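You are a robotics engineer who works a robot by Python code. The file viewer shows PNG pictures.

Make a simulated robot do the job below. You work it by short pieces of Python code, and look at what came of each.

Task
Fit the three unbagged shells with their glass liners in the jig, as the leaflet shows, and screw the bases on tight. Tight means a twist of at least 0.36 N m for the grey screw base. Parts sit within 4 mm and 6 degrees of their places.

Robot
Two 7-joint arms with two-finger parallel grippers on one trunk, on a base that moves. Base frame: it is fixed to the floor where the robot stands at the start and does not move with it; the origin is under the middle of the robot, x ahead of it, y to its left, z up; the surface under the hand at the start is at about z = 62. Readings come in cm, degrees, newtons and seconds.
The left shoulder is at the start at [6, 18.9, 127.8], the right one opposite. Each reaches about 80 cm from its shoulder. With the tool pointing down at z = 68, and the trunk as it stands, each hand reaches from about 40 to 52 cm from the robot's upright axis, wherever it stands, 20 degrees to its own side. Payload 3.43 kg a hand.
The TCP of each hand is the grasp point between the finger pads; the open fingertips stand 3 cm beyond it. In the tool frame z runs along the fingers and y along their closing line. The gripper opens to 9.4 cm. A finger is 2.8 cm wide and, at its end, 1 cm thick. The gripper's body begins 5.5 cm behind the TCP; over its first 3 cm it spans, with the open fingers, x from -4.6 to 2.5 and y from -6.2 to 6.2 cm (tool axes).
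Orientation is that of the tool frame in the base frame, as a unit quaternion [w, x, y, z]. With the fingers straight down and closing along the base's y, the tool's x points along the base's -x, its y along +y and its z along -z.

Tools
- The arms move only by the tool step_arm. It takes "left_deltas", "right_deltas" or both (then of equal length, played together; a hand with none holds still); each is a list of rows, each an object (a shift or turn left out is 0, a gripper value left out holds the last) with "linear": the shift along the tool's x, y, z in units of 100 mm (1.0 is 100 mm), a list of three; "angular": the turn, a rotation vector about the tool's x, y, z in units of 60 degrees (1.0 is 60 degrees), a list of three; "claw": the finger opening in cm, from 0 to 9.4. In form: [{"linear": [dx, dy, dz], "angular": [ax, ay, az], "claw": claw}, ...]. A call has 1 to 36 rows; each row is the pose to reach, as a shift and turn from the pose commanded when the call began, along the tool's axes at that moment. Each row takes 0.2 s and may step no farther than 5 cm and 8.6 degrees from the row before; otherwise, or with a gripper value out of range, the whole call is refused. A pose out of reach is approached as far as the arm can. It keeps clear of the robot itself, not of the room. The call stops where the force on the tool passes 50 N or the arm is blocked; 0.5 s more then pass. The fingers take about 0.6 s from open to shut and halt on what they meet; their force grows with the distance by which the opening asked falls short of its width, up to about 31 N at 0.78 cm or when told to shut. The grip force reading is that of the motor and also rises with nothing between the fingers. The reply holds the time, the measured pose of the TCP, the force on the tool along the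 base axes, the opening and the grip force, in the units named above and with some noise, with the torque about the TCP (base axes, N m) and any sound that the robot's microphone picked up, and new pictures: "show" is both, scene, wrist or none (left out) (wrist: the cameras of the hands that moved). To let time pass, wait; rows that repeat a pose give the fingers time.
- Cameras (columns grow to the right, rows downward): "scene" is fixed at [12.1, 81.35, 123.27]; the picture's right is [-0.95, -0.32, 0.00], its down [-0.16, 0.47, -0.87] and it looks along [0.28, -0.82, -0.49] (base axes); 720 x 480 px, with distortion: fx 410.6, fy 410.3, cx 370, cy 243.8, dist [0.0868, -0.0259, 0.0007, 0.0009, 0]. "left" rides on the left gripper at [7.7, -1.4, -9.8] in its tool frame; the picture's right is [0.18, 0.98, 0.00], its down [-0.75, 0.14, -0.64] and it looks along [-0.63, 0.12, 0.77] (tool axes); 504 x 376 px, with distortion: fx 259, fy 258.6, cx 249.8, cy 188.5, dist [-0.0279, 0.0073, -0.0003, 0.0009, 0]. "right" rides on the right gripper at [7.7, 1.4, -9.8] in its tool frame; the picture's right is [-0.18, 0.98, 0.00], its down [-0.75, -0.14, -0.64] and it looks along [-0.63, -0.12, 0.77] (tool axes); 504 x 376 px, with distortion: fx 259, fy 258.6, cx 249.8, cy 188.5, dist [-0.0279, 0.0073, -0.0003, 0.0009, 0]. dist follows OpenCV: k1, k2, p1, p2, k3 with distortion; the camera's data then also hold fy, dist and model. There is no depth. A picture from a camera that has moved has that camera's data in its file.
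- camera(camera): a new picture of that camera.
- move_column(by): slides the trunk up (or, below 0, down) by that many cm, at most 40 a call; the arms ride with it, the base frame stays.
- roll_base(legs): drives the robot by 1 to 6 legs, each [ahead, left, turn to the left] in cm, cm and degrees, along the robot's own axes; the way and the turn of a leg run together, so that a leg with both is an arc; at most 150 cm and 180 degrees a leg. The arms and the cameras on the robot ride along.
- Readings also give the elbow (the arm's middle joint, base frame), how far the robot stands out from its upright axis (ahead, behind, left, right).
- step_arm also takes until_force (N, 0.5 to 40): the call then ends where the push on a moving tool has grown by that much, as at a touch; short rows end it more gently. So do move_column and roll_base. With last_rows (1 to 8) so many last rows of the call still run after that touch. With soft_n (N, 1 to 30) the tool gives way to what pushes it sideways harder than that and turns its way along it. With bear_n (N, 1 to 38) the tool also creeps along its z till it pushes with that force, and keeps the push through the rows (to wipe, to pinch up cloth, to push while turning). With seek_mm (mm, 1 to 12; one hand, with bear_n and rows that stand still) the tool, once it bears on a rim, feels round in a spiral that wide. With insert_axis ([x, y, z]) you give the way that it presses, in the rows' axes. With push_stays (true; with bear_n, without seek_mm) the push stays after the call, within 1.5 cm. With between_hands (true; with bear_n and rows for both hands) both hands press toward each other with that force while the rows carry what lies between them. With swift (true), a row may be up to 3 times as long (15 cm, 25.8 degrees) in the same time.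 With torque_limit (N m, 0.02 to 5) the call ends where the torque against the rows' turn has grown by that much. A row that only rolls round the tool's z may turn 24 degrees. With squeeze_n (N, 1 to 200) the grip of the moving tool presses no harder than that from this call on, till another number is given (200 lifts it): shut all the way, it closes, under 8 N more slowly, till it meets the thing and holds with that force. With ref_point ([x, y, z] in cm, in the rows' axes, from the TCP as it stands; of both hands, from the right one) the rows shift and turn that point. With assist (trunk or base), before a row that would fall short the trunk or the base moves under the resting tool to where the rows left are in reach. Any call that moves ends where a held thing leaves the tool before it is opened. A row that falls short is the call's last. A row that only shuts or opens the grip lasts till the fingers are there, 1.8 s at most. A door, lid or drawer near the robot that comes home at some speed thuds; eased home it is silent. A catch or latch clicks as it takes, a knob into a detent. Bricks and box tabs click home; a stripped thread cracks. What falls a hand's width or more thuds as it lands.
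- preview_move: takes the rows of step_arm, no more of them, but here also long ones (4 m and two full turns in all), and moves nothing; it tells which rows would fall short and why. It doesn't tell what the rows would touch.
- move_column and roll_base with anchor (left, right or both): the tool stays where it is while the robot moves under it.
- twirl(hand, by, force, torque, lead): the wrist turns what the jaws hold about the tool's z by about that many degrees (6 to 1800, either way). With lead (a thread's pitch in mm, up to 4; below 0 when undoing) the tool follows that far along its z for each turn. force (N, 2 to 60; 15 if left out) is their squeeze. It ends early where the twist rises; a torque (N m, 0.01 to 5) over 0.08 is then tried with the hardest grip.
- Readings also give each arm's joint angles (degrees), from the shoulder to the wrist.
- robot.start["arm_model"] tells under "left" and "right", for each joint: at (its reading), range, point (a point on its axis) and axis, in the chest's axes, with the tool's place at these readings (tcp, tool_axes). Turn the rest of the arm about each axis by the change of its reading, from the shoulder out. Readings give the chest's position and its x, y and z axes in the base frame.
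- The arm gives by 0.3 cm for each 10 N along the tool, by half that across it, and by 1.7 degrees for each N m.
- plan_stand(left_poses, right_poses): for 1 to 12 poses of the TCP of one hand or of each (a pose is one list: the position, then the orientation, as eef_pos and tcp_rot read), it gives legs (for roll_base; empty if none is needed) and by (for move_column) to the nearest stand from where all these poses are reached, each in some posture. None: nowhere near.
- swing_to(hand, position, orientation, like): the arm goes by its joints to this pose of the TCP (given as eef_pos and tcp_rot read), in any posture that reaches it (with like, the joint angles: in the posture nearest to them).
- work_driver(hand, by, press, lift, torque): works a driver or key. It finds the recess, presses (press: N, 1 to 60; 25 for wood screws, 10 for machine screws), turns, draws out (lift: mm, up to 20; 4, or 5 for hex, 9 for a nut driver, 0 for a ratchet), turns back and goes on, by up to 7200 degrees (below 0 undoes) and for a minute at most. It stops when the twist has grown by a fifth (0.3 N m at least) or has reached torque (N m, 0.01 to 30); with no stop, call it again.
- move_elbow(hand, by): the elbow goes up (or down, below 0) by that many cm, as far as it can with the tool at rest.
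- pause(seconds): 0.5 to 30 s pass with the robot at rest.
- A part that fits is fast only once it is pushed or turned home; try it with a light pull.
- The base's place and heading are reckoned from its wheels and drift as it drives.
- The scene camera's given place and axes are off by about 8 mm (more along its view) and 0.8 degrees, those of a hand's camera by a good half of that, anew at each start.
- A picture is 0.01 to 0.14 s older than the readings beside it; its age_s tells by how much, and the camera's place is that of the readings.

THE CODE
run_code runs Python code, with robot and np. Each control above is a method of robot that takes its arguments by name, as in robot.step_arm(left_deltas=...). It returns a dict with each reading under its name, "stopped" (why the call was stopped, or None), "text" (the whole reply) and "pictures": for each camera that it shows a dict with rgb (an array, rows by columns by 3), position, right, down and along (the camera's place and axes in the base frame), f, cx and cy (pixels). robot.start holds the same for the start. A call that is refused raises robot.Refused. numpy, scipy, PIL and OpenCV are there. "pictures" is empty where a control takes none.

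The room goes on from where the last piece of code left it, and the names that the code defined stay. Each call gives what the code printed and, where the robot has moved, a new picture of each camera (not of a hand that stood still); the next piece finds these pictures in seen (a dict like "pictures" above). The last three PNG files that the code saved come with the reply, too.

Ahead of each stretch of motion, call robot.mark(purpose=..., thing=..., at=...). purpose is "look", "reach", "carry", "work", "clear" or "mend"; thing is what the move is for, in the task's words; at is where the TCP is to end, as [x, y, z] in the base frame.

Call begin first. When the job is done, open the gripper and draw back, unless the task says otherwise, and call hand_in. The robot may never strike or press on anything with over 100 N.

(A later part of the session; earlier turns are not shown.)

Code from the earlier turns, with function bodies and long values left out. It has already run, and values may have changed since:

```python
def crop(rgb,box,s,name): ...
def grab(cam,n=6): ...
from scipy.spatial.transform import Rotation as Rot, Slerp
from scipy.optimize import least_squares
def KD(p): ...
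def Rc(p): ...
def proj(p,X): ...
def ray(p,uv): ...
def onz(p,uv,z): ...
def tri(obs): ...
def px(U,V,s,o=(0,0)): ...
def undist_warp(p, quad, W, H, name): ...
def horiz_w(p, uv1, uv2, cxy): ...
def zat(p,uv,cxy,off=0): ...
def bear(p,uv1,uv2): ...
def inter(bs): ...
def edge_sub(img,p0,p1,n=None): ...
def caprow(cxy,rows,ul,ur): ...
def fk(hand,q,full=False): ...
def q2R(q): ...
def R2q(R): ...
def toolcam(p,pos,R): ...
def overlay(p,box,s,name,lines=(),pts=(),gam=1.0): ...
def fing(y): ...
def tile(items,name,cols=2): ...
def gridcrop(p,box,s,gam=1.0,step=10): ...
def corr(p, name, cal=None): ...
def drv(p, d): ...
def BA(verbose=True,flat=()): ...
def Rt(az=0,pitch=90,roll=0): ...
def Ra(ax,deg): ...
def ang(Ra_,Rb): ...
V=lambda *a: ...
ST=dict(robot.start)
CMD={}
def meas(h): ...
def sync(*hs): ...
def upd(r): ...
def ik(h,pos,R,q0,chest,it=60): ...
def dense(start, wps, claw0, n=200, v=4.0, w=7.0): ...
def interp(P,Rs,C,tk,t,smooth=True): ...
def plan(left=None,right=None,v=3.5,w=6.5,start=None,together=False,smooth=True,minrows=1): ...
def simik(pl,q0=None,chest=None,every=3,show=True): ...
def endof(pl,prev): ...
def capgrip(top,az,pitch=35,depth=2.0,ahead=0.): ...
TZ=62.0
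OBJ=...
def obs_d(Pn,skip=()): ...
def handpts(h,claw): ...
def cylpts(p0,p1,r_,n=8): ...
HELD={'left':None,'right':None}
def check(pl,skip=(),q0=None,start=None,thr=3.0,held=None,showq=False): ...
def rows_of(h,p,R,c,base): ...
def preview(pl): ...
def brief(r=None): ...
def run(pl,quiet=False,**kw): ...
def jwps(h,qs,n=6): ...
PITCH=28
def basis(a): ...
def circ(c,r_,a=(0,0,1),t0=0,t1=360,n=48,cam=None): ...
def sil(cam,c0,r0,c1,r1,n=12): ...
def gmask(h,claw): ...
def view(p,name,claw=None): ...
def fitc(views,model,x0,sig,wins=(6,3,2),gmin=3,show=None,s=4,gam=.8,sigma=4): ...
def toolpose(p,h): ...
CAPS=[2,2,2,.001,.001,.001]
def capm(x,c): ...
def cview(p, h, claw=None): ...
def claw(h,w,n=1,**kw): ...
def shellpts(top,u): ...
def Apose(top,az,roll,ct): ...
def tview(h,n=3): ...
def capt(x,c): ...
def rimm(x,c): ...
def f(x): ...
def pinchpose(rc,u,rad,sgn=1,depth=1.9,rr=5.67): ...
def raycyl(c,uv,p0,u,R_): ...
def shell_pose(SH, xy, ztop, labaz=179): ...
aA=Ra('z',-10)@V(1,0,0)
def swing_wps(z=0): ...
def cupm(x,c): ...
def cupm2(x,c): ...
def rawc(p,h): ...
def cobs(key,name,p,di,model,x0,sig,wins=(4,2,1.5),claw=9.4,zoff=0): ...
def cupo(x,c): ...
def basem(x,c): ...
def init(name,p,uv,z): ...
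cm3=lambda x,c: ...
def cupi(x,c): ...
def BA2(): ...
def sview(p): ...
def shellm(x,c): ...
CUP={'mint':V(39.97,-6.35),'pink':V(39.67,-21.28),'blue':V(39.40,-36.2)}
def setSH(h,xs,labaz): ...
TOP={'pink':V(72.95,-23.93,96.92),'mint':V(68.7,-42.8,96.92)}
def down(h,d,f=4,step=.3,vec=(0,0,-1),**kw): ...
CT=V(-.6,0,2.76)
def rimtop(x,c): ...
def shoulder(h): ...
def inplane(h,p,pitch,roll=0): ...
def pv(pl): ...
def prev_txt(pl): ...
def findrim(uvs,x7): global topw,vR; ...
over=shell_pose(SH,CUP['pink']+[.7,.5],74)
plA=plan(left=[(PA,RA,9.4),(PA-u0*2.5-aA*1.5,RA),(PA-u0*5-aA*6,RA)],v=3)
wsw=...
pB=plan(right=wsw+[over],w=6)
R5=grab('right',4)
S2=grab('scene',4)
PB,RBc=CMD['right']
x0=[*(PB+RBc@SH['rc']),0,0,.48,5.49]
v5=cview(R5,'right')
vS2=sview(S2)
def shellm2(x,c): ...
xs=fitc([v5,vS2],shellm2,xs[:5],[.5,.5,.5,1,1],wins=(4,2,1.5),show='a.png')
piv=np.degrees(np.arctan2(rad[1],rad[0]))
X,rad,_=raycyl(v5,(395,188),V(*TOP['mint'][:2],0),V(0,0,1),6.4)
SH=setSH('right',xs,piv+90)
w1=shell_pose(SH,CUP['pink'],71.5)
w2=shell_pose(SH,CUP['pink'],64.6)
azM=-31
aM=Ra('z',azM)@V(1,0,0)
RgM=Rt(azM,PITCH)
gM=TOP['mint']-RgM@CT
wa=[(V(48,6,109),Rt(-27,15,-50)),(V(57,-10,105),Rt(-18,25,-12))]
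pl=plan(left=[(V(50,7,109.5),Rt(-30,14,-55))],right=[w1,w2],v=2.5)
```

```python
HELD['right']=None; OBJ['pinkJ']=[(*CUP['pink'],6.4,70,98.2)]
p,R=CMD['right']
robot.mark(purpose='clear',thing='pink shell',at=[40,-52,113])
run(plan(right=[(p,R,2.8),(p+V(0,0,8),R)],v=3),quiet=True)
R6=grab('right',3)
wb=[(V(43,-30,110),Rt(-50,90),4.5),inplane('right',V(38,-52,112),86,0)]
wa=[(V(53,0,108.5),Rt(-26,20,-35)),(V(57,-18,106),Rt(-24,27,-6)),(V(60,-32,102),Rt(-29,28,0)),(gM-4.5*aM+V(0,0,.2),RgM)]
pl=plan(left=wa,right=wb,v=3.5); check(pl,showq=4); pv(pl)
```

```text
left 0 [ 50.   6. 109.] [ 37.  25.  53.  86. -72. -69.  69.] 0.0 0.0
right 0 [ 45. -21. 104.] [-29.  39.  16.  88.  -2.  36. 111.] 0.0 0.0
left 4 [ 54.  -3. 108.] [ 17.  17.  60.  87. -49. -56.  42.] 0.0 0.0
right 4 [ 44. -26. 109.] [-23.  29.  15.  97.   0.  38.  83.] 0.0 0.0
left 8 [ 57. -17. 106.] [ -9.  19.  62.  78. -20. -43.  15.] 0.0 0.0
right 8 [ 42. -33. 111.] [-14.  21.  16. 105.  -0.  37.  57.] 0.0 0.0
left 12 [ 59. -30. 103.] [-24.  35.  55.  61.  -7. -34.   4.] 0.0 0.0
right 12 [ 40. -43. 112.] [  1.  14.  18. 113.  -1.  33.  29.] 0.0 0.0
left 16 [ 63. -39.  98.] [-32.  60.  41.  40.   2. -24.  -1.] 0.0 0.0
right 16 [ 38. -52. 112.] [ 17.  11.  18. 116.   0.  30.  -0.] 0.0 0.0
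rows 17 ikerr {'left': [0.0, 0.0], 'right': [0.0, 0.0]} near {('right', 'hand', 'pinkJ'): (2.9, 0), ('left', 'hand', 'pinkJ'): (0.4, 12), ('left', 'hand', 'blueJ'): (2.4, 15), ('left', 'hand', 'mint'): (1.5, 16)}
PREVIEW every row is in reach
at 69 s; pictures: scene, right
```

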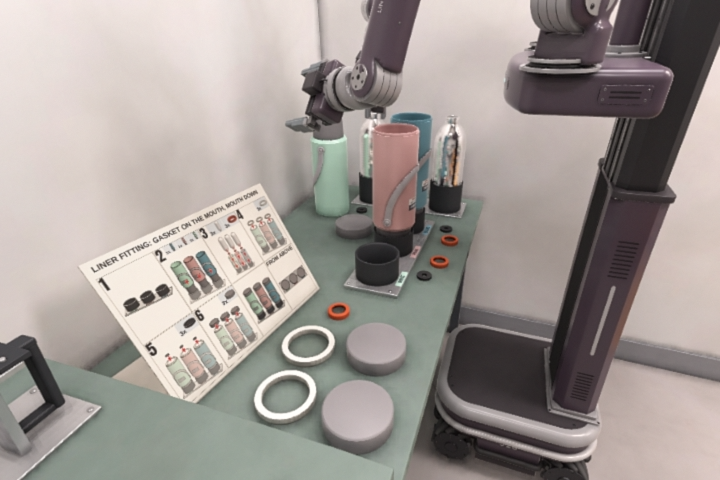

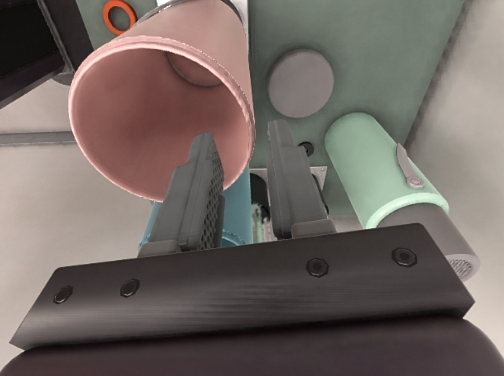

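```python
PITCH=35; RgM=Rt(azM,PITCH)
gM,_=capgrip(TOP['mint'],azM,PITCH,1.85,-.7); CT=RgM.T@(TOP['mint']-gM); print(CT)
wa=[(V(54,0,110),Rt(-26,24,-35)),(V(60,-18,108),Rt(-22,33,-6)),(V(63,-33,103),Rt(-28,35,0)),(gM-3.5*aM+V(0,0,.2),RgM)]
pl=plan(left=wa,right=wb,v=3.5); check(pl,showq=0)
if pv(pl):
    robot.mark(purpose='reach',thing='mint shell cap',at=gM.tolist())
    run(pl); L6=grab('left',3); xp=fitc([cview(L6,'left')],capm,[*TOP['mint'],4.6,5,8],CAPS,wins=(6,3,2),show='a.png')
    R7=grab('right',4); crop(R7['rgb'],(0,0,504,376),3,'b.png')
```

```text
[-0.57 -0.    2.51]
rows 18 ikerr {'left': [0.0, 0.0], 'right': [0.0, 0.0]} near {('right', 'hand', 'pinkJ'): (2.9, 0), ('left', 'hand', 'mint'): (0.8, 17)}
PREVIEW every row is in reach
t 73.4 stopped None
  left [ 63.46 -39.6   98.05] dcmd [-0.2   0.17 -0.05] 0.5deg F [0.1, 0.1, -0.6] T [-0.02, 0.02, 0.03] w 9.4 0.0 q [-31, 61, 38, 36, 0, -10, 1]
  right [ 38.1  -51.98 112.05] dcmd [0.1  0.02 0.05] 0.4deg F [0.2, -0.2, 0.3] T [0.0, 0.04, -0.02] w 4.54 0.0 q [16, 10, 20, 115, -1, 31, 2]
  > left joints allow a turn about the tool's z of: [330.0, -170.0]
  > right joints allow a turn about the tool's z of: [170.0, -170.0]
fit [ 69.15 -42.99  96.87   4.6    5.     8.  ] n 68 med 0.20 px
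at 73 s; pictures: scene, right, left, a.png, b.png
```

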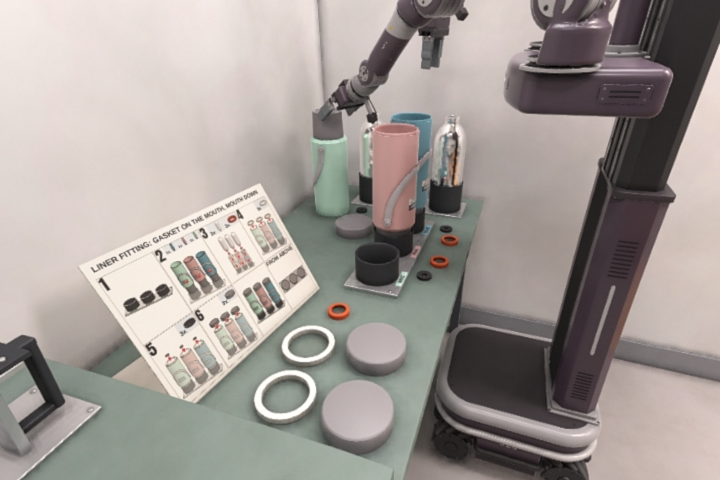

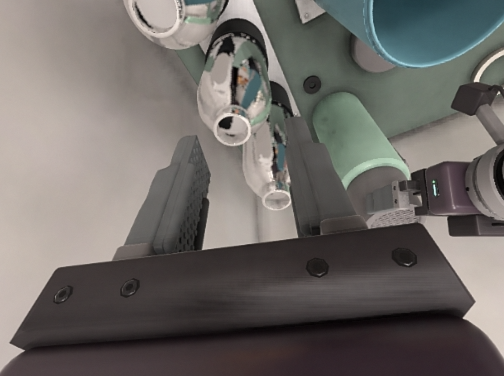

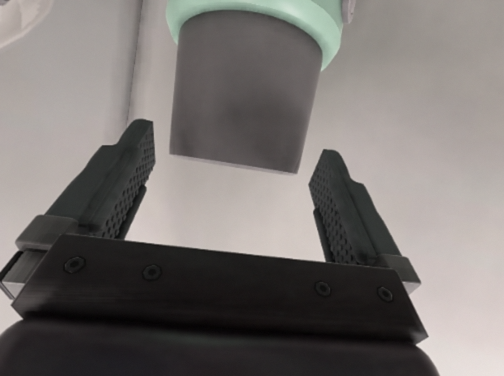

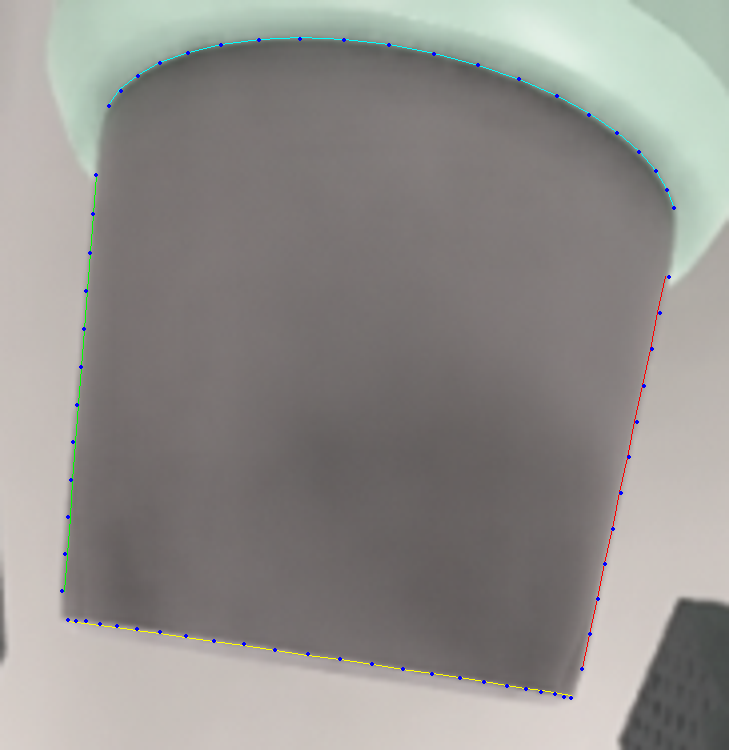

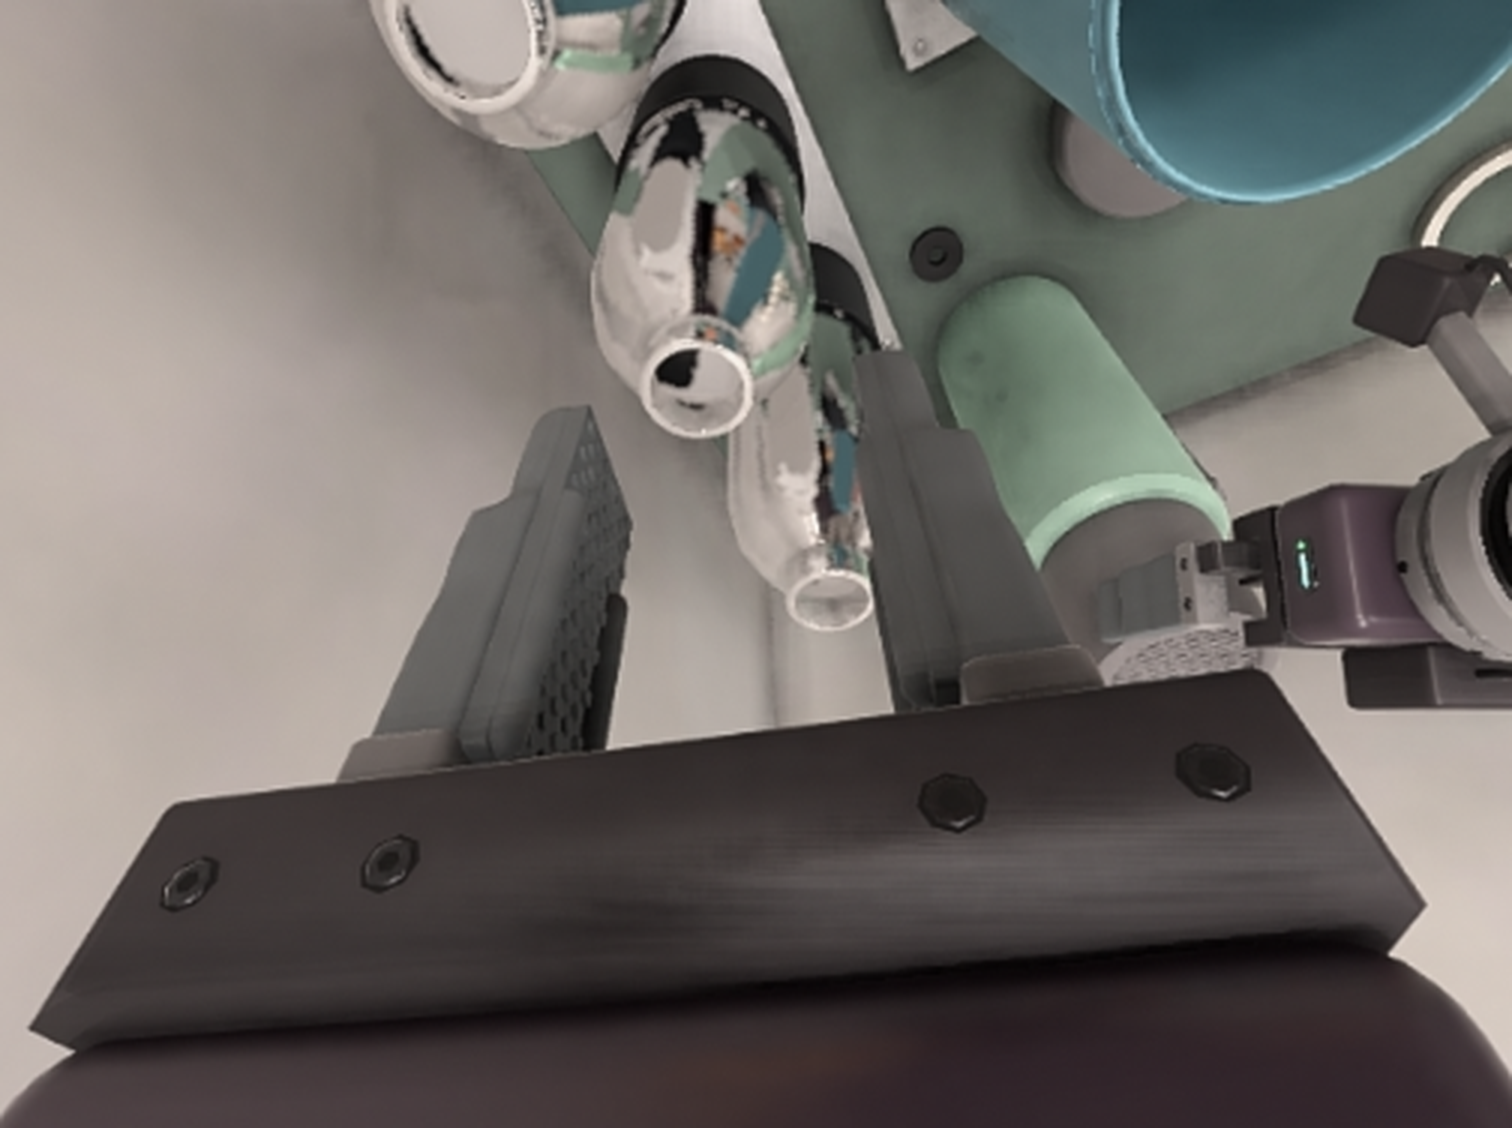

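```python
R7r=rawc(R7,'right')
gM=xp[:3]-RgM@CT
pl=plan(left=[(gM-1.6*aM,RgM),(gM,RgM)],v=1.0)
if pv(pl):
    run(pl,quiet=True); claw('left',0,1)
    ut=RgM.T@V(0,0,-1)
    x5=fitc([tview('left')],capt,[*CT,0,0],[1,1,1,5,5],wins=(5,3,2),show='a.png')
```

```text
PREVIEW every row is in reach
t 76.2 stopped None
  left [ 66.81 -41.64  97.83] dcmd [-0.3   0.12 -0.01] 0.5deg F [-0.7, 0.0, 0.5] T [-0.03, 0.01, 0.0] w 9.34 30.6 q [-31, 76, 21, 30, -7, -3, 7]
  right [ 38.1  -52.01 112.05] dcmd [ 0.1  -0.01  0.05] 0.5deg F [0.5, -0.1, 0.0] T [0.0, 0.02, 0.01] w 4.54 0.1 q [16, 10, 20, 115, -1, 31, 1]
  > left_mean force: [-0.17, -0.09, 0.39]
  > right_mean force: [-0.05, 0.07, 0.11]
  > left joints allow a turn about the tool's z of: [330.0, -170.0]
fit [-0.89 -0.05  2.75 -0.18  0.77] n 40 med 0.02 px
at 76 s; pictures: scene, left, a.png
```

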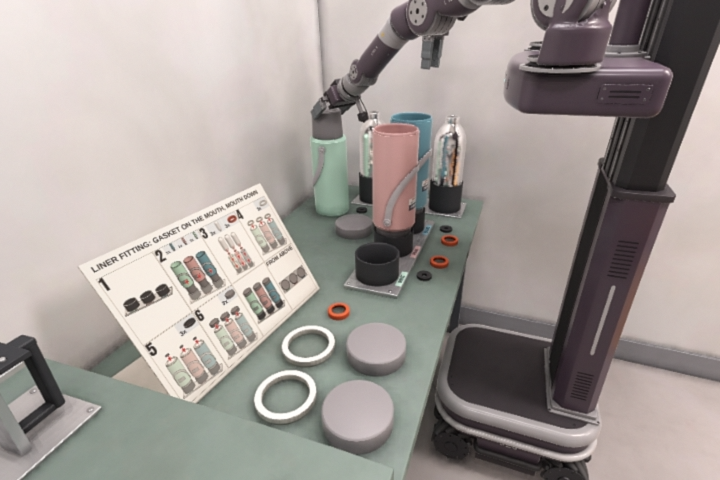

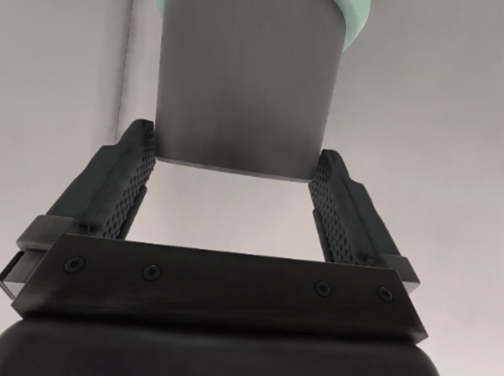

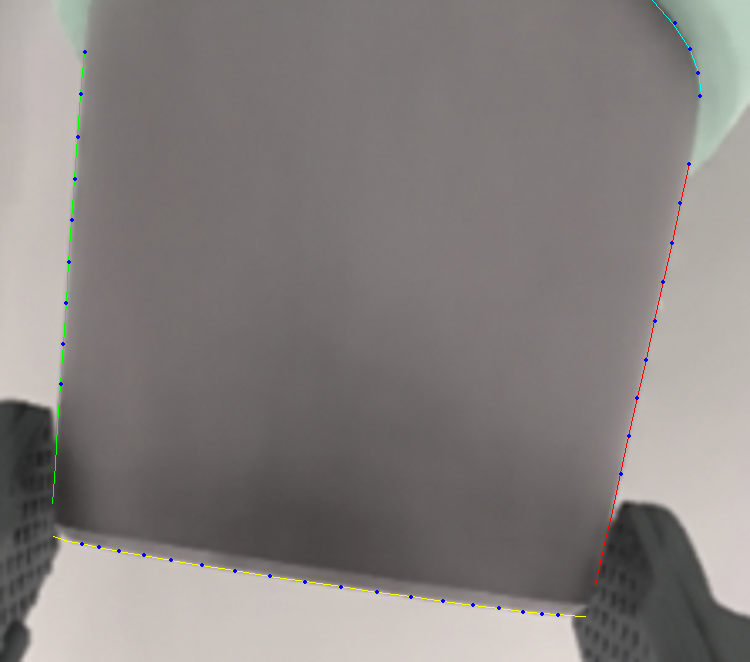

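```python
ct=V(-.75,0,2.65); OBJ.pop('mint'); HELD['left']=shellpts(ct,ut)
Aend=Apose((52,10,112),-10,-90,ct); u=Aend[1]@ut; rim=Aend[0]+Aend[1]@ct+u*34.3; pinch=rim+V(0,0,5.67)-u*1.9
RB2=Rt(80,0,-90); chest=np.array(ST['chest position'])
qpre2=ik('right',pinch+u*11,RB2,[17,38,24,104,-97,-92,-76],chest)[0]; print(qpre2)
wa=[Apose(xp[:3]+V(-1,.8,4),azM,0,ct),Apose((65,-24,104),-20,0,ct),Apose((60,-6,107),-8,-25,ct),Apose((56,4,111),-5,-62,ct),Aend]
qn=np.array(ST['right_joint angles'])
best=None
for qs in ([qn,V(18,10,24,120,-3,-25,-25),qpre2],[qn,qpre2],[qn,V(16,12,24,122,-20,-30,-25),qpre2]):
    wb=jwps('right',qs,4)[:-1]+[(pinch+u*11,RB2,4.5)]
    pl=plan(left=wa,right=wb,w=6,v=3); check(pl); t=prev_txt(pl); print(t)
    if 'every row' in t: best=pl; break
```

```text
[ 16.9   38.08  22.57 102.53 -96.59 -92.06 -73.2 ]
rows 34 ikerr {'left': [0.0, 0.0], 'right': [0.0, 0.0]} near {('left', 'held', 'table'): (0.9, 0), ('left', 'held', 'pinkJ'): (0.8, 27)}
right hand would fall short: row 33, 34 (row 33: joint 3, 5 at its end (1 is at the shoulder); short by 0.8 cm and 195.0 degrees; the last pose is in reach with the trunk moved by -10.0 cm; with assist the robot looks for a place 
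rows 34 ikerr {'left': [0.0, 0.0], 'right': [0.0, 0.0]} near {('left', 'held', 'table'): (0.9, 0), ('left', 'held', 'pinkJ'): (0.8, 27)}
right hand would fall short: row 33, 34 (row 33: joint 3, 5 at its end (1 is at the shoulder); short by 0.9 cm and 198.0 degrees; the last pose is in reach with the trunk moved by -10.0 cm; with assist the robot looks for a place 
rows 33 ikerr {'left': [0.0, 0.0], 'right': [0.0, 0.0]} near {('left', 'held', 'table'): (0.9, 0), ('left', 'held', 'pinkJ'): (1.0, 28)}
right hand would fall short: row 32, 33 (row 32: joint 3, 5 at its end (1 is at the shoulder); short by 0.7 cm and 195.0 degrees; the last pose is in reach with the trunk moved by -10.0 cm; with assist the robot looks for a place
at 76 s; pictures: scene
```

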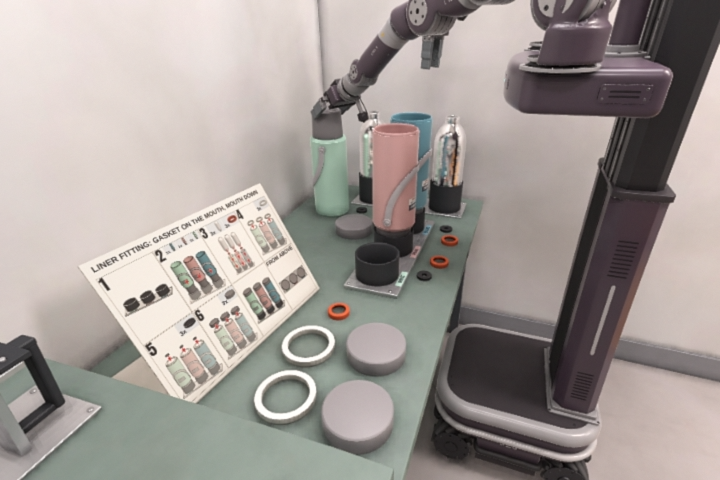

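```python
def rows_of(h,p,R,c,base):
    p0,R0_=base; out=[]; prev=np.zeros(3)
    for i in range(len(p)):
        v=Rot.from_matrix(R0_.T@R[i]).as_rotvec(); n=np.linalg.norm(v)
        if n>1e-6: v=min((v,v*(n-2*np.pi)/n),key=lambda x:np.linalg.norm(x-prev))
        prev=v; out.append(dict(linear=((R0_.T@(p[i]-p0))/10).tolist(),angular=(np.degrees(v)/60).tolist(),claw=float(np.clip(c[i],0,9.4))))
    return out
wa=[Apose(xp[:3]+V(-1,.8,4),azM,0,ct),Apose((65,-24,104),-20,0,ct),Apose((61,-6,108),-6,-25,ct),Apose((58,4,113),-2,-64,ct),Aend]
for qs in ([qn,V(18,10,24,120,-3,-25,-25),qpre2],[qn,qpre2],[qn,V(16,12,24,122,-20,-30,-25),qpre2]):
    wb=jwps('right',qs,4)[:-1]+[(pinch+u*11,RB2,4.5)]
    pl=plan(left=wa,right=wb,w=6,v=3); check(pl); t=prev_txt(pl); print(t)
    if 'every row' in t: best=pl; break
```

```text
rows 34 ikerr {'left': [0.0, 0.0], 'right': [0.0, 0.0]} near {('left', 'held', 'table'): (0.9, 0)}
every row is in reach
at 76 s; pictures: scene
```

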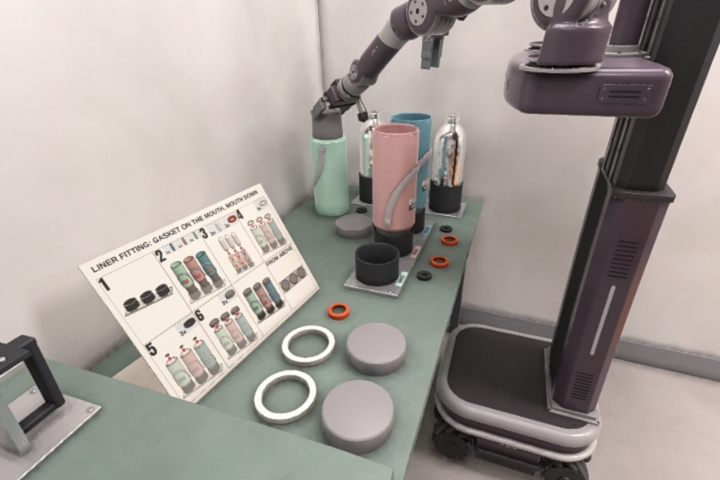

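```python
robot.mark(purpose='carry',thing='mint shell',at=Aend[0].tolist())
run(best); x7=fitc([tview('left')],capt,x5,[1,1,1,5,5],wins=(6,3,2))
R2=grab('right',4); crop(R2['rgb'],(0,0,504,376),3,'a.png')
```

```text
t 84.3 stopped None
  left [ 49.49  11.71 111.62] dcmd [-0.11  0.37 -0.38] 0.5deg F [-0.6, -0.5, -2.3] T [0.42, 0.03, -0.02] w 9.34 31.0 q [47, 48, 39, 68, -92, -91, 115]
  right [ 44.39 -32.76 117.67] dcmd [-0.07 -0.02  0.  ] 0.4deg F [0.0, 0.0, 0.0] T [0.01, 0.04, -0.01] w 4.54 0.1 q [17, 18, 65, 71, -96, -93, -64]
  > left joints allow a turn about the tool's z of: [310.0, -60.0]
  > right joints allow a turn about the tool's z of: [240.0, -120.0]
fit [-1.02 -0.04  2.88 -0.52 -0.16] n 41 med 0.13 px
at 84 s; pictures: scene, right, left, a.png
```

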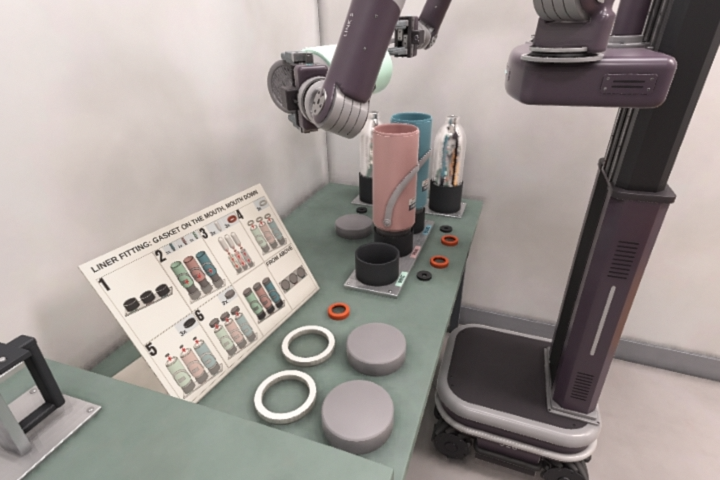

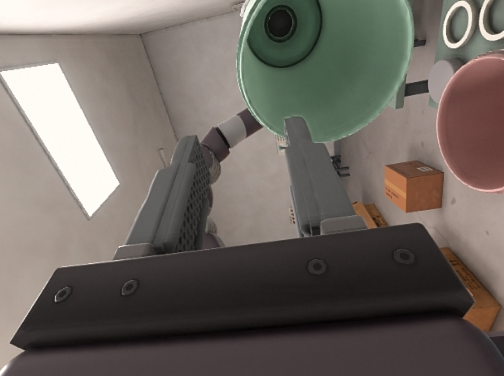

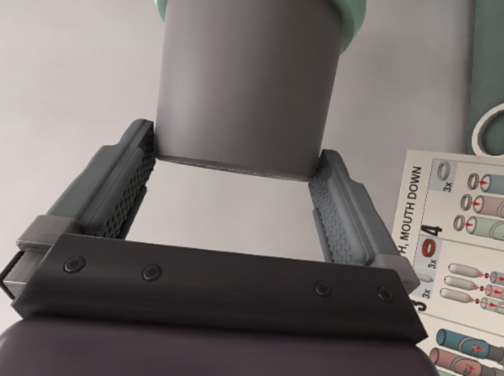

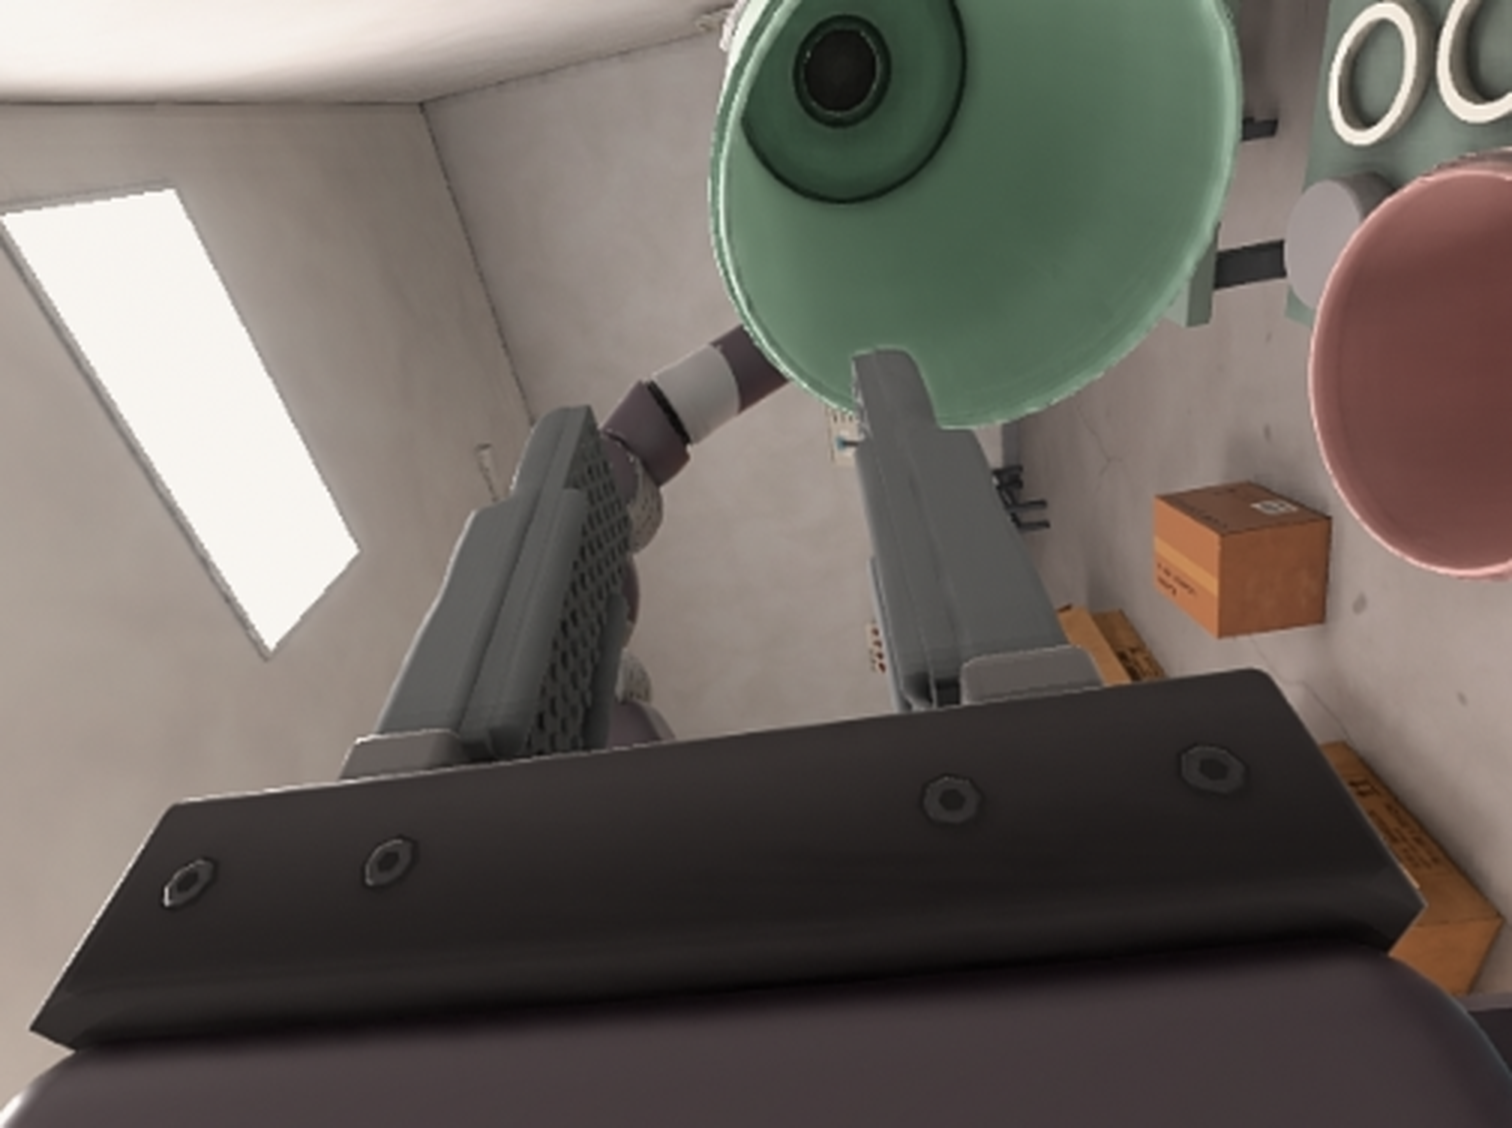

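```python
PA,RA=CMD['left']; topw=PA+RA@x7[:3]; vR=cview(R2,'right'); uw=RA@ut
uvs=[px(*q,3) for q in [(722,100),(709,190),(722,280),(770,362),(830,408),(980,427),(1080,390),(1170,305),(1225,195),(1243,100),(1235,20)]]
def f(x):
    u=(x-topw)/np.linalg.norm(x-topw); d=ray(vR,uvs); t=((x-vR['position'])@u)/(d@u); return np.linalg.norm(vR['position']+d*t[:,None]-x,axis=1)-5.95
s=least_squares(f,topw+uw*34.3); rc0=s.x; u0=(rc0-topw)/np.linalg.norm(rc0-topw); print(rc0,s.fun,np.linalg.norm(rc0-topw),u0)
def onplane(c,uvs,p0,n):
    d=ray(c,uvs); t=((p0-c['position'])@n)/(d@n); return c['position']+d*t[:,None]
def circ_depth(uvs,label):
    def g(x):
        c_=rc0-u0*x[0]; return np.linalg.norm(onplane(vR,uvs,c_,u0)-c_,axis=1)-x[1]
    s=least_squares(g,[25,4]); print(label,s.x,s.fun)
circ_depth([px(*q,3) for q in [(750,135),(790,188),(850,203),(915,175),(957,105),(963,30)]],'shoulder step')
circ_depth([px(*q,3) for q in [(795,75),(838,127),(890,70),(845,15)]],'seat outer')
circ_depth([px(*q,3) for q in [(805,73),(838,114),(879,68),(845,27)]],'seat inner')
pp,RP=pinchpose(rc0,u0,(0,0,1),sgn=-1); print(pp,ang(RP,RB2))
robot.mark(purpose='reach',thing='mint shell rim',at=pp.tolist())
run(plan(right=[(pp+u0*6,RP,4.0),(pp,RP,3.5)],v=2.5),quiet=True); claw('right',0,1)
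labA=RgM.T@V(np.cos(np.radians(-2.3)),np.sin(np.radians(-2.3)),0); labw=CMD['left'][1]@labA
PB,RBc=CMD['right']; SH=dict(rc=RBc.T@(rc0-PB),u=RBc.T@u0,lab=RBc.T@labw); print(SH)
HELD['left']=None; HELD['right']=shellpts(SH['rc']-SH['u']*34.3,SH['u'])
over=shell_pose(SH,CUP['mint']+[.3,.5],74); print(over[0],over[1][:,1])
PA,RA=CMD['left']
plA=plan(left=[(PA,RA,9.4),(PA-u0*2.5-aA*1.5,RA),(PA-u0*6-aA*9,RA)],v=3)
wsw=[(V(46,-17,117.5),Rt(72,20,-90)),(V(45,-13,115),Rt(56,42,-88)),inplane('right',V(44,-10,112.5),58,-72),inplane('right',V(44,-9.5,110),76,-35)]
pB=plan(right=wsw+[over],start=endof(plA,CMD),w=6); check(pB,start=endof(plA,CMD),showq=3); pv(pB)
```

```text
[ 47.67 -23.72 111.92] [-0.   -0.01  0.01 -0.   -0.01 -0.02  0.06 -0.   -0.06 -0.    0.04] 34.07089192975406 [-0.14 -0.99 -0.  ]
shoulder step [24.66  5.49] [-0.05  0.1   0.07  0.03 -0.13 -0.02]
seat outer [28.72  2.51] [ 0.02  0.06 -0.06 -0.02]
seat inner [29.16  1.97] [ 0.01  0.04 -0.03 -0.01]
[ 47.93 -21.86 117.6 ] 2.0966143110283517
t 86.7 stopped None
  left [ 49.48  11.75 111.61] dcmd [-0.12  0.41 -0.39] 0.7deg F [0.1, -0.7, -2.7] T [0.35, 0.12, -0.08] w 9.34 30.6 q [47, 48, 39, 68, -92, -91, 116]
  right [ 47.9  -21.8  117.61] dcmd [-0.03  0.06  0.01] 0.4deg F [0.4, -0.1, -0.5] T [0.08, -0.12, 0.0] w 0.9 31.4 q [0, 24, 61, 65, -83, -86, -60]
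  > left_mean force: [0.09, -0.32, -2.56]
  > right_mean force: [0.09, 0.56, -0.07]
  > right joints allow a turn about the tool's z of: [240.0, -120.0]
{'rc': array([ 0.  ,  5.67, -1.9 ]), 'u': array([-0., -0., -1.]), 'lab': array([ 0.88,  0.48, -0.03])}
[ 42.91 -10.87 106.4 ] [-0.47  0.89 -0.  ]
right 0 [ 48. -21. 118.] [ -1.  22.  62.  67. -83. -84. -61.] 0.0 0.0
right 3 [ 46. -18. 118.] [ -9.   7.  63.  79. -77. -62. -58.] 0.0 0.0
right 6 [ 45. -15. 116.] [-20.   1.  60.  85. -71. -38. -50.] 0.0 0.0
right 9 [ 45. -13. 115.] [-31.   4.  53.  87. -68. -18. -37.] 0.0 0.0
right 12 [ 44. -11. 113.] [-38.  15.  35.  95. -67.  -5. -17.] 0.0 0.0
right 15 [ 44. -10. 112.] [-41.  41.  -8. 114. -11.   5. -56.] 0.0 0.0
right 18 [ 44. -10. 111.] [-41.  44.  -8. 105.  -1.  18. -49.] 0.0 0.0
right 21 [ 44. -10. 110.] [-41.  47.  -8.  98.   0.  28. -34.] 0.0 0.0
right 24 [ 44. -10. 109.] [-41.  50.  -7.  93.  -1.  36. -17.] 0.0 0.0
right 27 [ 43. -10. 107.] [-41.  53.  -7.  89.  -1.  41.  -0.] 0.0 0.0
right 30 [ 43. -11. 106.] [-40.  55.  -6.  88.   0.  44.  12.] 0.0 0.0
rows 31 ikerr {'right': [0.0, 0.3]} near {('right', 'held', 'pinkJ'): (1.7, 16)}
PREVIEW every row is in reach
at 87 s; pictures: scene, right
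```

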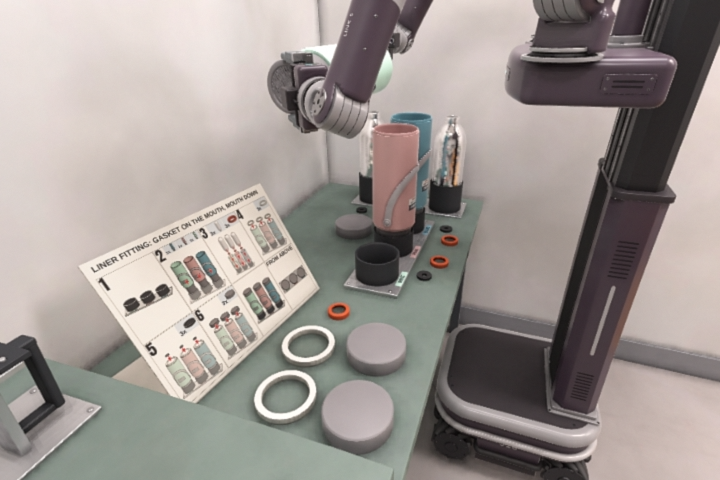

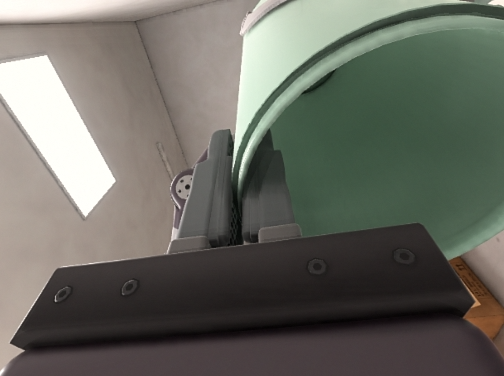

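```python
wsw=[(V(46,-15,118),Rt(70,18,-90)),(V(45,-10.5,116),Rt(53,35,-88)),inplane('right',V(44,-7.5,113.5),50,-80),inplane('right',V(44,-7,110.5),74,-45)]
pB=plan(right=wsw+[over],start=endof(plA,CMD),w=6); check(pB,start=endof(plA,CMD),showq=3)
if pv(pB):
    robot.mark(purpose='clear',thing='mint shell cap',at=plA['left'][0][-1].tolist())
    run(plA,quiet=True)
    pB=plan(right=wsw+[over],w=6); check(pB)
```

```text
right 0 [ 48. -21. 118.] [ -1.  22.  62.  67. -82. -84. -61.] 0.0 0.0
right 3 [ 46. -16. 118.] [-13.   6.  63.  79. -71. -60. -59.] 0.0 0.0
right 6 [ 45. -12. 117.] [-26.  -1.  62.  84. -56. -37. -57.] 0.0 0.0
right 9 [ 45.  -9. 115.] [-37.   1.  60.  81. -40. -14. -54.] 0.0 0.0
right 12 [ 44.  -7. 113.] [-43.  13.  44.  84. -33.   1. -44.] 0.0 0.0
right 15 [ 44.  -7. 112.] [-43.  34.  11.  96.  -6.  13. -57.] 0.0 0.0
right 18 [ 44.  -7. 111.] [-43.  40.   7.  89.   1.  27. -49.] 0.0 0.0
right 21 [ 44.  -7. 110.] [-43.  44.   6.  84.  -2.  35. -32.] 0.0 0.0
right 24 [ 44.  -8. 108.] [-43.  48.   4.  81.  -2.  41. -17.] 0.0 0.0
right 27 [ 43. -10. 107.] [-41.  49.   4.  81.  -1.  44.  -0.] 0.0 0.0
right 30 [ 43. -11. 106.] [-40.  49.   4.  82.   0.  44.  12.] 0.0 0.0
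rows 31 ikerr {'right': [0.0, 0.0]} near {('right', 'held', 'pinkJ'): (2.8, 30)}
PREVIEW every row is in reach
rows 31 ikerr {'right': [0.0, 0.0]} near {('right', 'held', 'pinkJ'): (2.8, 30)}
at 89 s; pictures: scene, left
```

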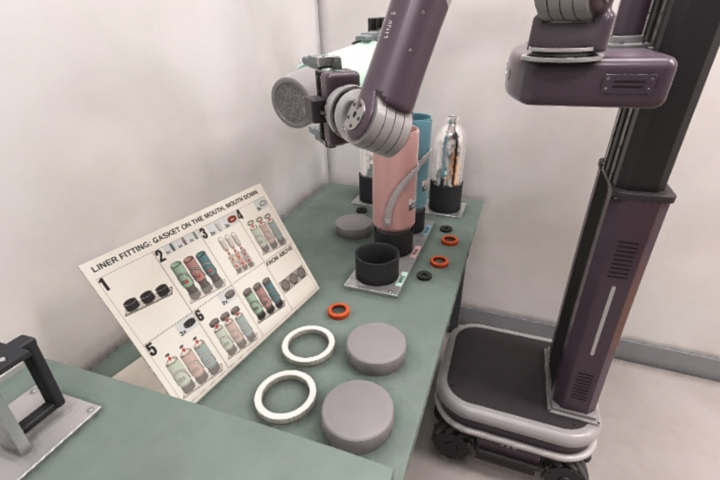

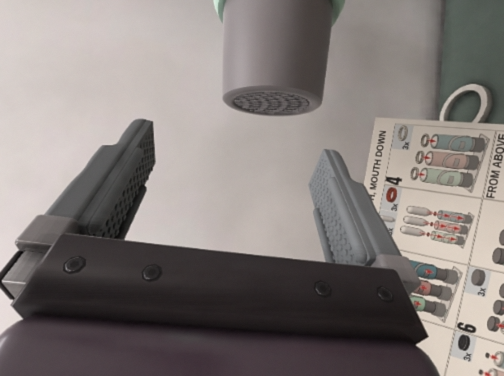

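```python
robot.mark(purpose='carry',thing='mint shell',at=(over[0]-V(0,0,10.7)).tolist())
run(pB)
R5=grab('right',4); S2=grab('scene',4); crop(S2['rgb'],(320,90,460,300),5,'b.png')
PB,RBc=CMD['right']; x0=[*(PB+RBc@SH['rc']),0,0]
v5=cview(R5,'right'); vS2=sview(S2)
def shellm3(x,c):
    rc=x[:3]; u=V(x[3]/34.3,x[4]/34.3,1); u/=np.linalg.norm(u)
    if c['name']=='scene': return shellm(np.r_[x,0,0],c)
    return sil(c,rc-u*1,5.95,rc-u*16,5.95)+[circ(rc,5.95,u,cam=c,t0=-70,t1=70,n=40),circ(rc+u*.48,5.49,u,cam=c,t0=-70,t1=70,n=40),circ(rc+u*.48,5.78,u,cam=c,t0=120,t1=240,n=30)]
xs=fitc([v5,vS2],shellm3,x0,[.5,.5,.5,1,1],wins=(5,3,2),show='a.png'); print('cap at',xs[:2]-xs[3:5])
```

```text
t 95.5 stopped None
  left [ 41.66  19.12 111.97] dcmd [ 0.1   0.27 -0.05] 0.8deg F [-0.3, 0.4, -0.3] T [0.02, -0.01, 0.02] w 9.39 0.0 q [61, 50, 37, 66, -105, -98, 117]
  right [ 42.83 -10.88 106.25] dcmd [-0.08 -0.01 -0.15] 0.8deg F [-0.9, 0.7, -3.3] T [-0.16, -0.09, -0.02] w 0.9 30.9 q [-41, 49, 6, 81, 0, 45, 12]
  > right joints allow a turn about the tool's z of: [160.0, -180.0]
fit [ 40.25  -5.97 108.43   1.    -0.68] n 119 med 0.26 px
cap at [39.25 -5.29]
at 95 s; pictures: scene, right, b.png, a.png
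```

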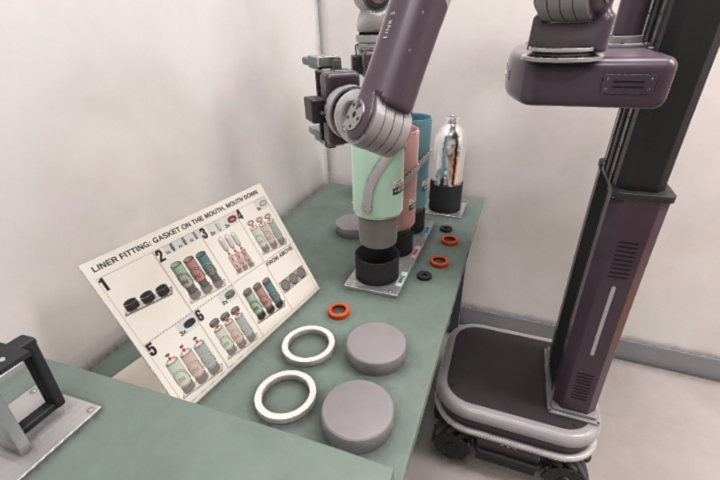

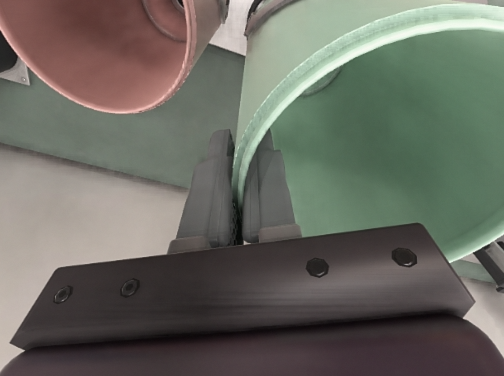

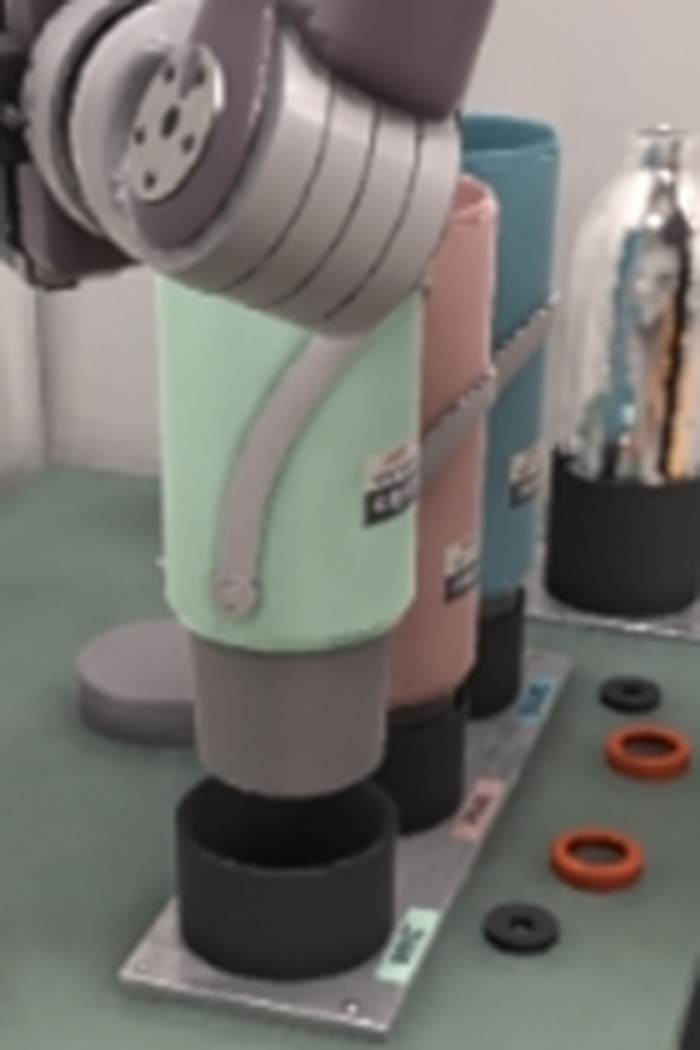

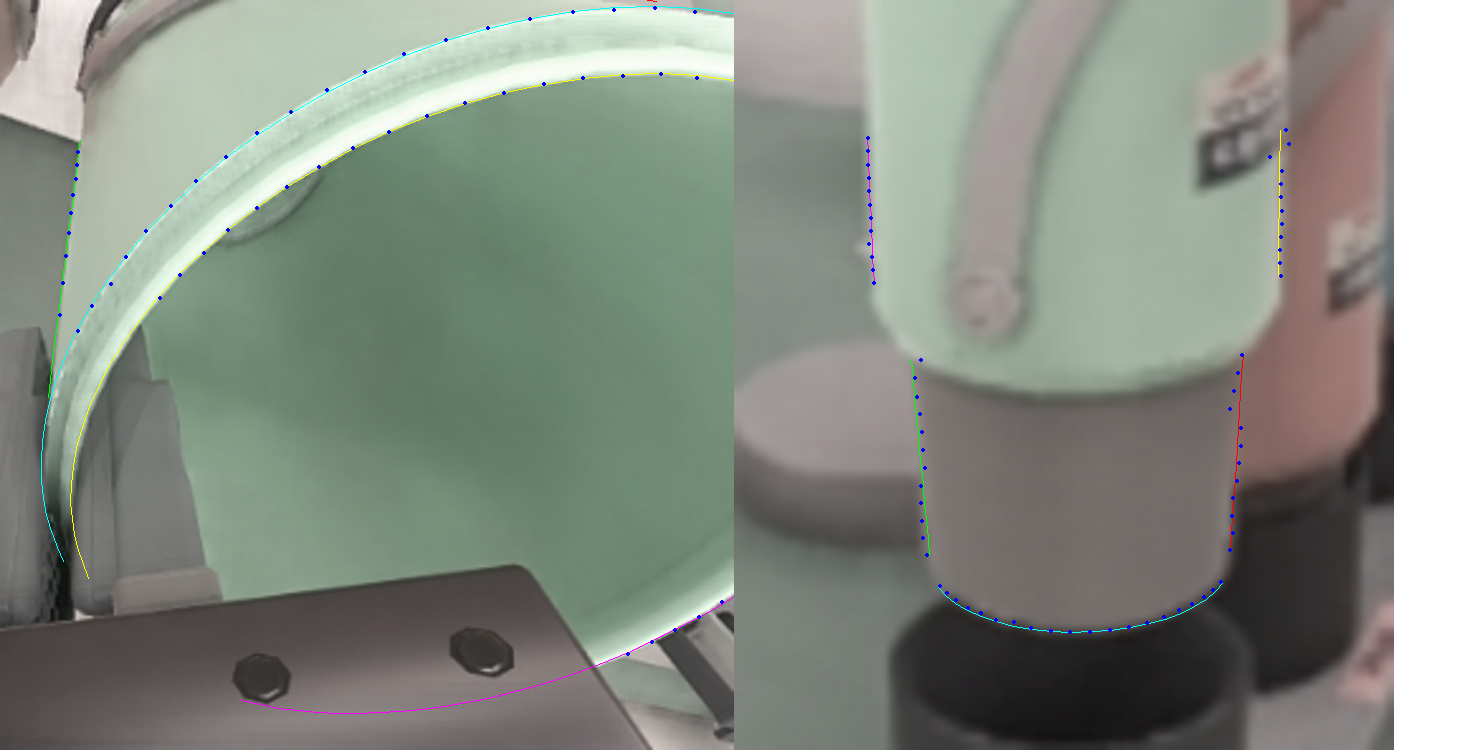

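```python
for sg in (.3,3): xs_=fitc([v5,vS2],shellm3,[*x0[:3],.3,0],[.5,.5,.5,sg,sg],wins=(5,3,2)); print(xs_.round(3))
xs_=fitc([v5],shellm3,[*x0[:3],0,0],[.5,.5,.5,2,2],wins=(4,3,2)); print('hand only',xs_.round(3))
print(ST['right_tcp_rot'],np.degrees(Rot.from_matrix(meas('right')[1]@CMD['right'][1].T).as_rotvec()))
X,rad,_=raycyl(vS2,px(234,594,5,(320,90)),V(*(xs[:2]-xs[3:5]*.68),0),V(0,0,1),6.4); piv=np.degrees(np.arctan2(rad[1],rad[0])); print('pivot',piv)
Sx=seen['scene']
def standing(xy): return sil(vS2,V(*xy,73),5.95,V(*xy,97.5),5.95)+[circ(V(*xy,98),5.8),circ(V(*xy,70),5.75)]
overlay(vS2,(340,100,450,300),6,'a.png',standing(CUP['pink'])+standing(CUP['blue'])+[circ(V(*CUP['mint'],70),5.75)])
```

```text
fit [ 40.25  -5.97 108.43   0.99  -0.68] n 119 med 0.26 px
[ 40.25  -5.97 108.43   0.99  -0.68]
fit [ 40.25  -5.97 108.43   0.99  -0.68] n 119 med 0.26 px
[ 40.25  -5.97 108.43   0.99  -0.68]
fit [ 40.27  -5.95 108.39   0.55  -0.72] n 55 med 0.28 px
hand only [ 40.27  -5.95 108.39   0.55  -0.72]
[-0.004, -0.243, 0.97, -0.004] [-0.55  0.34  0.42]
pivot 84.69401104818844
at 95 s; pictures: a.png
```

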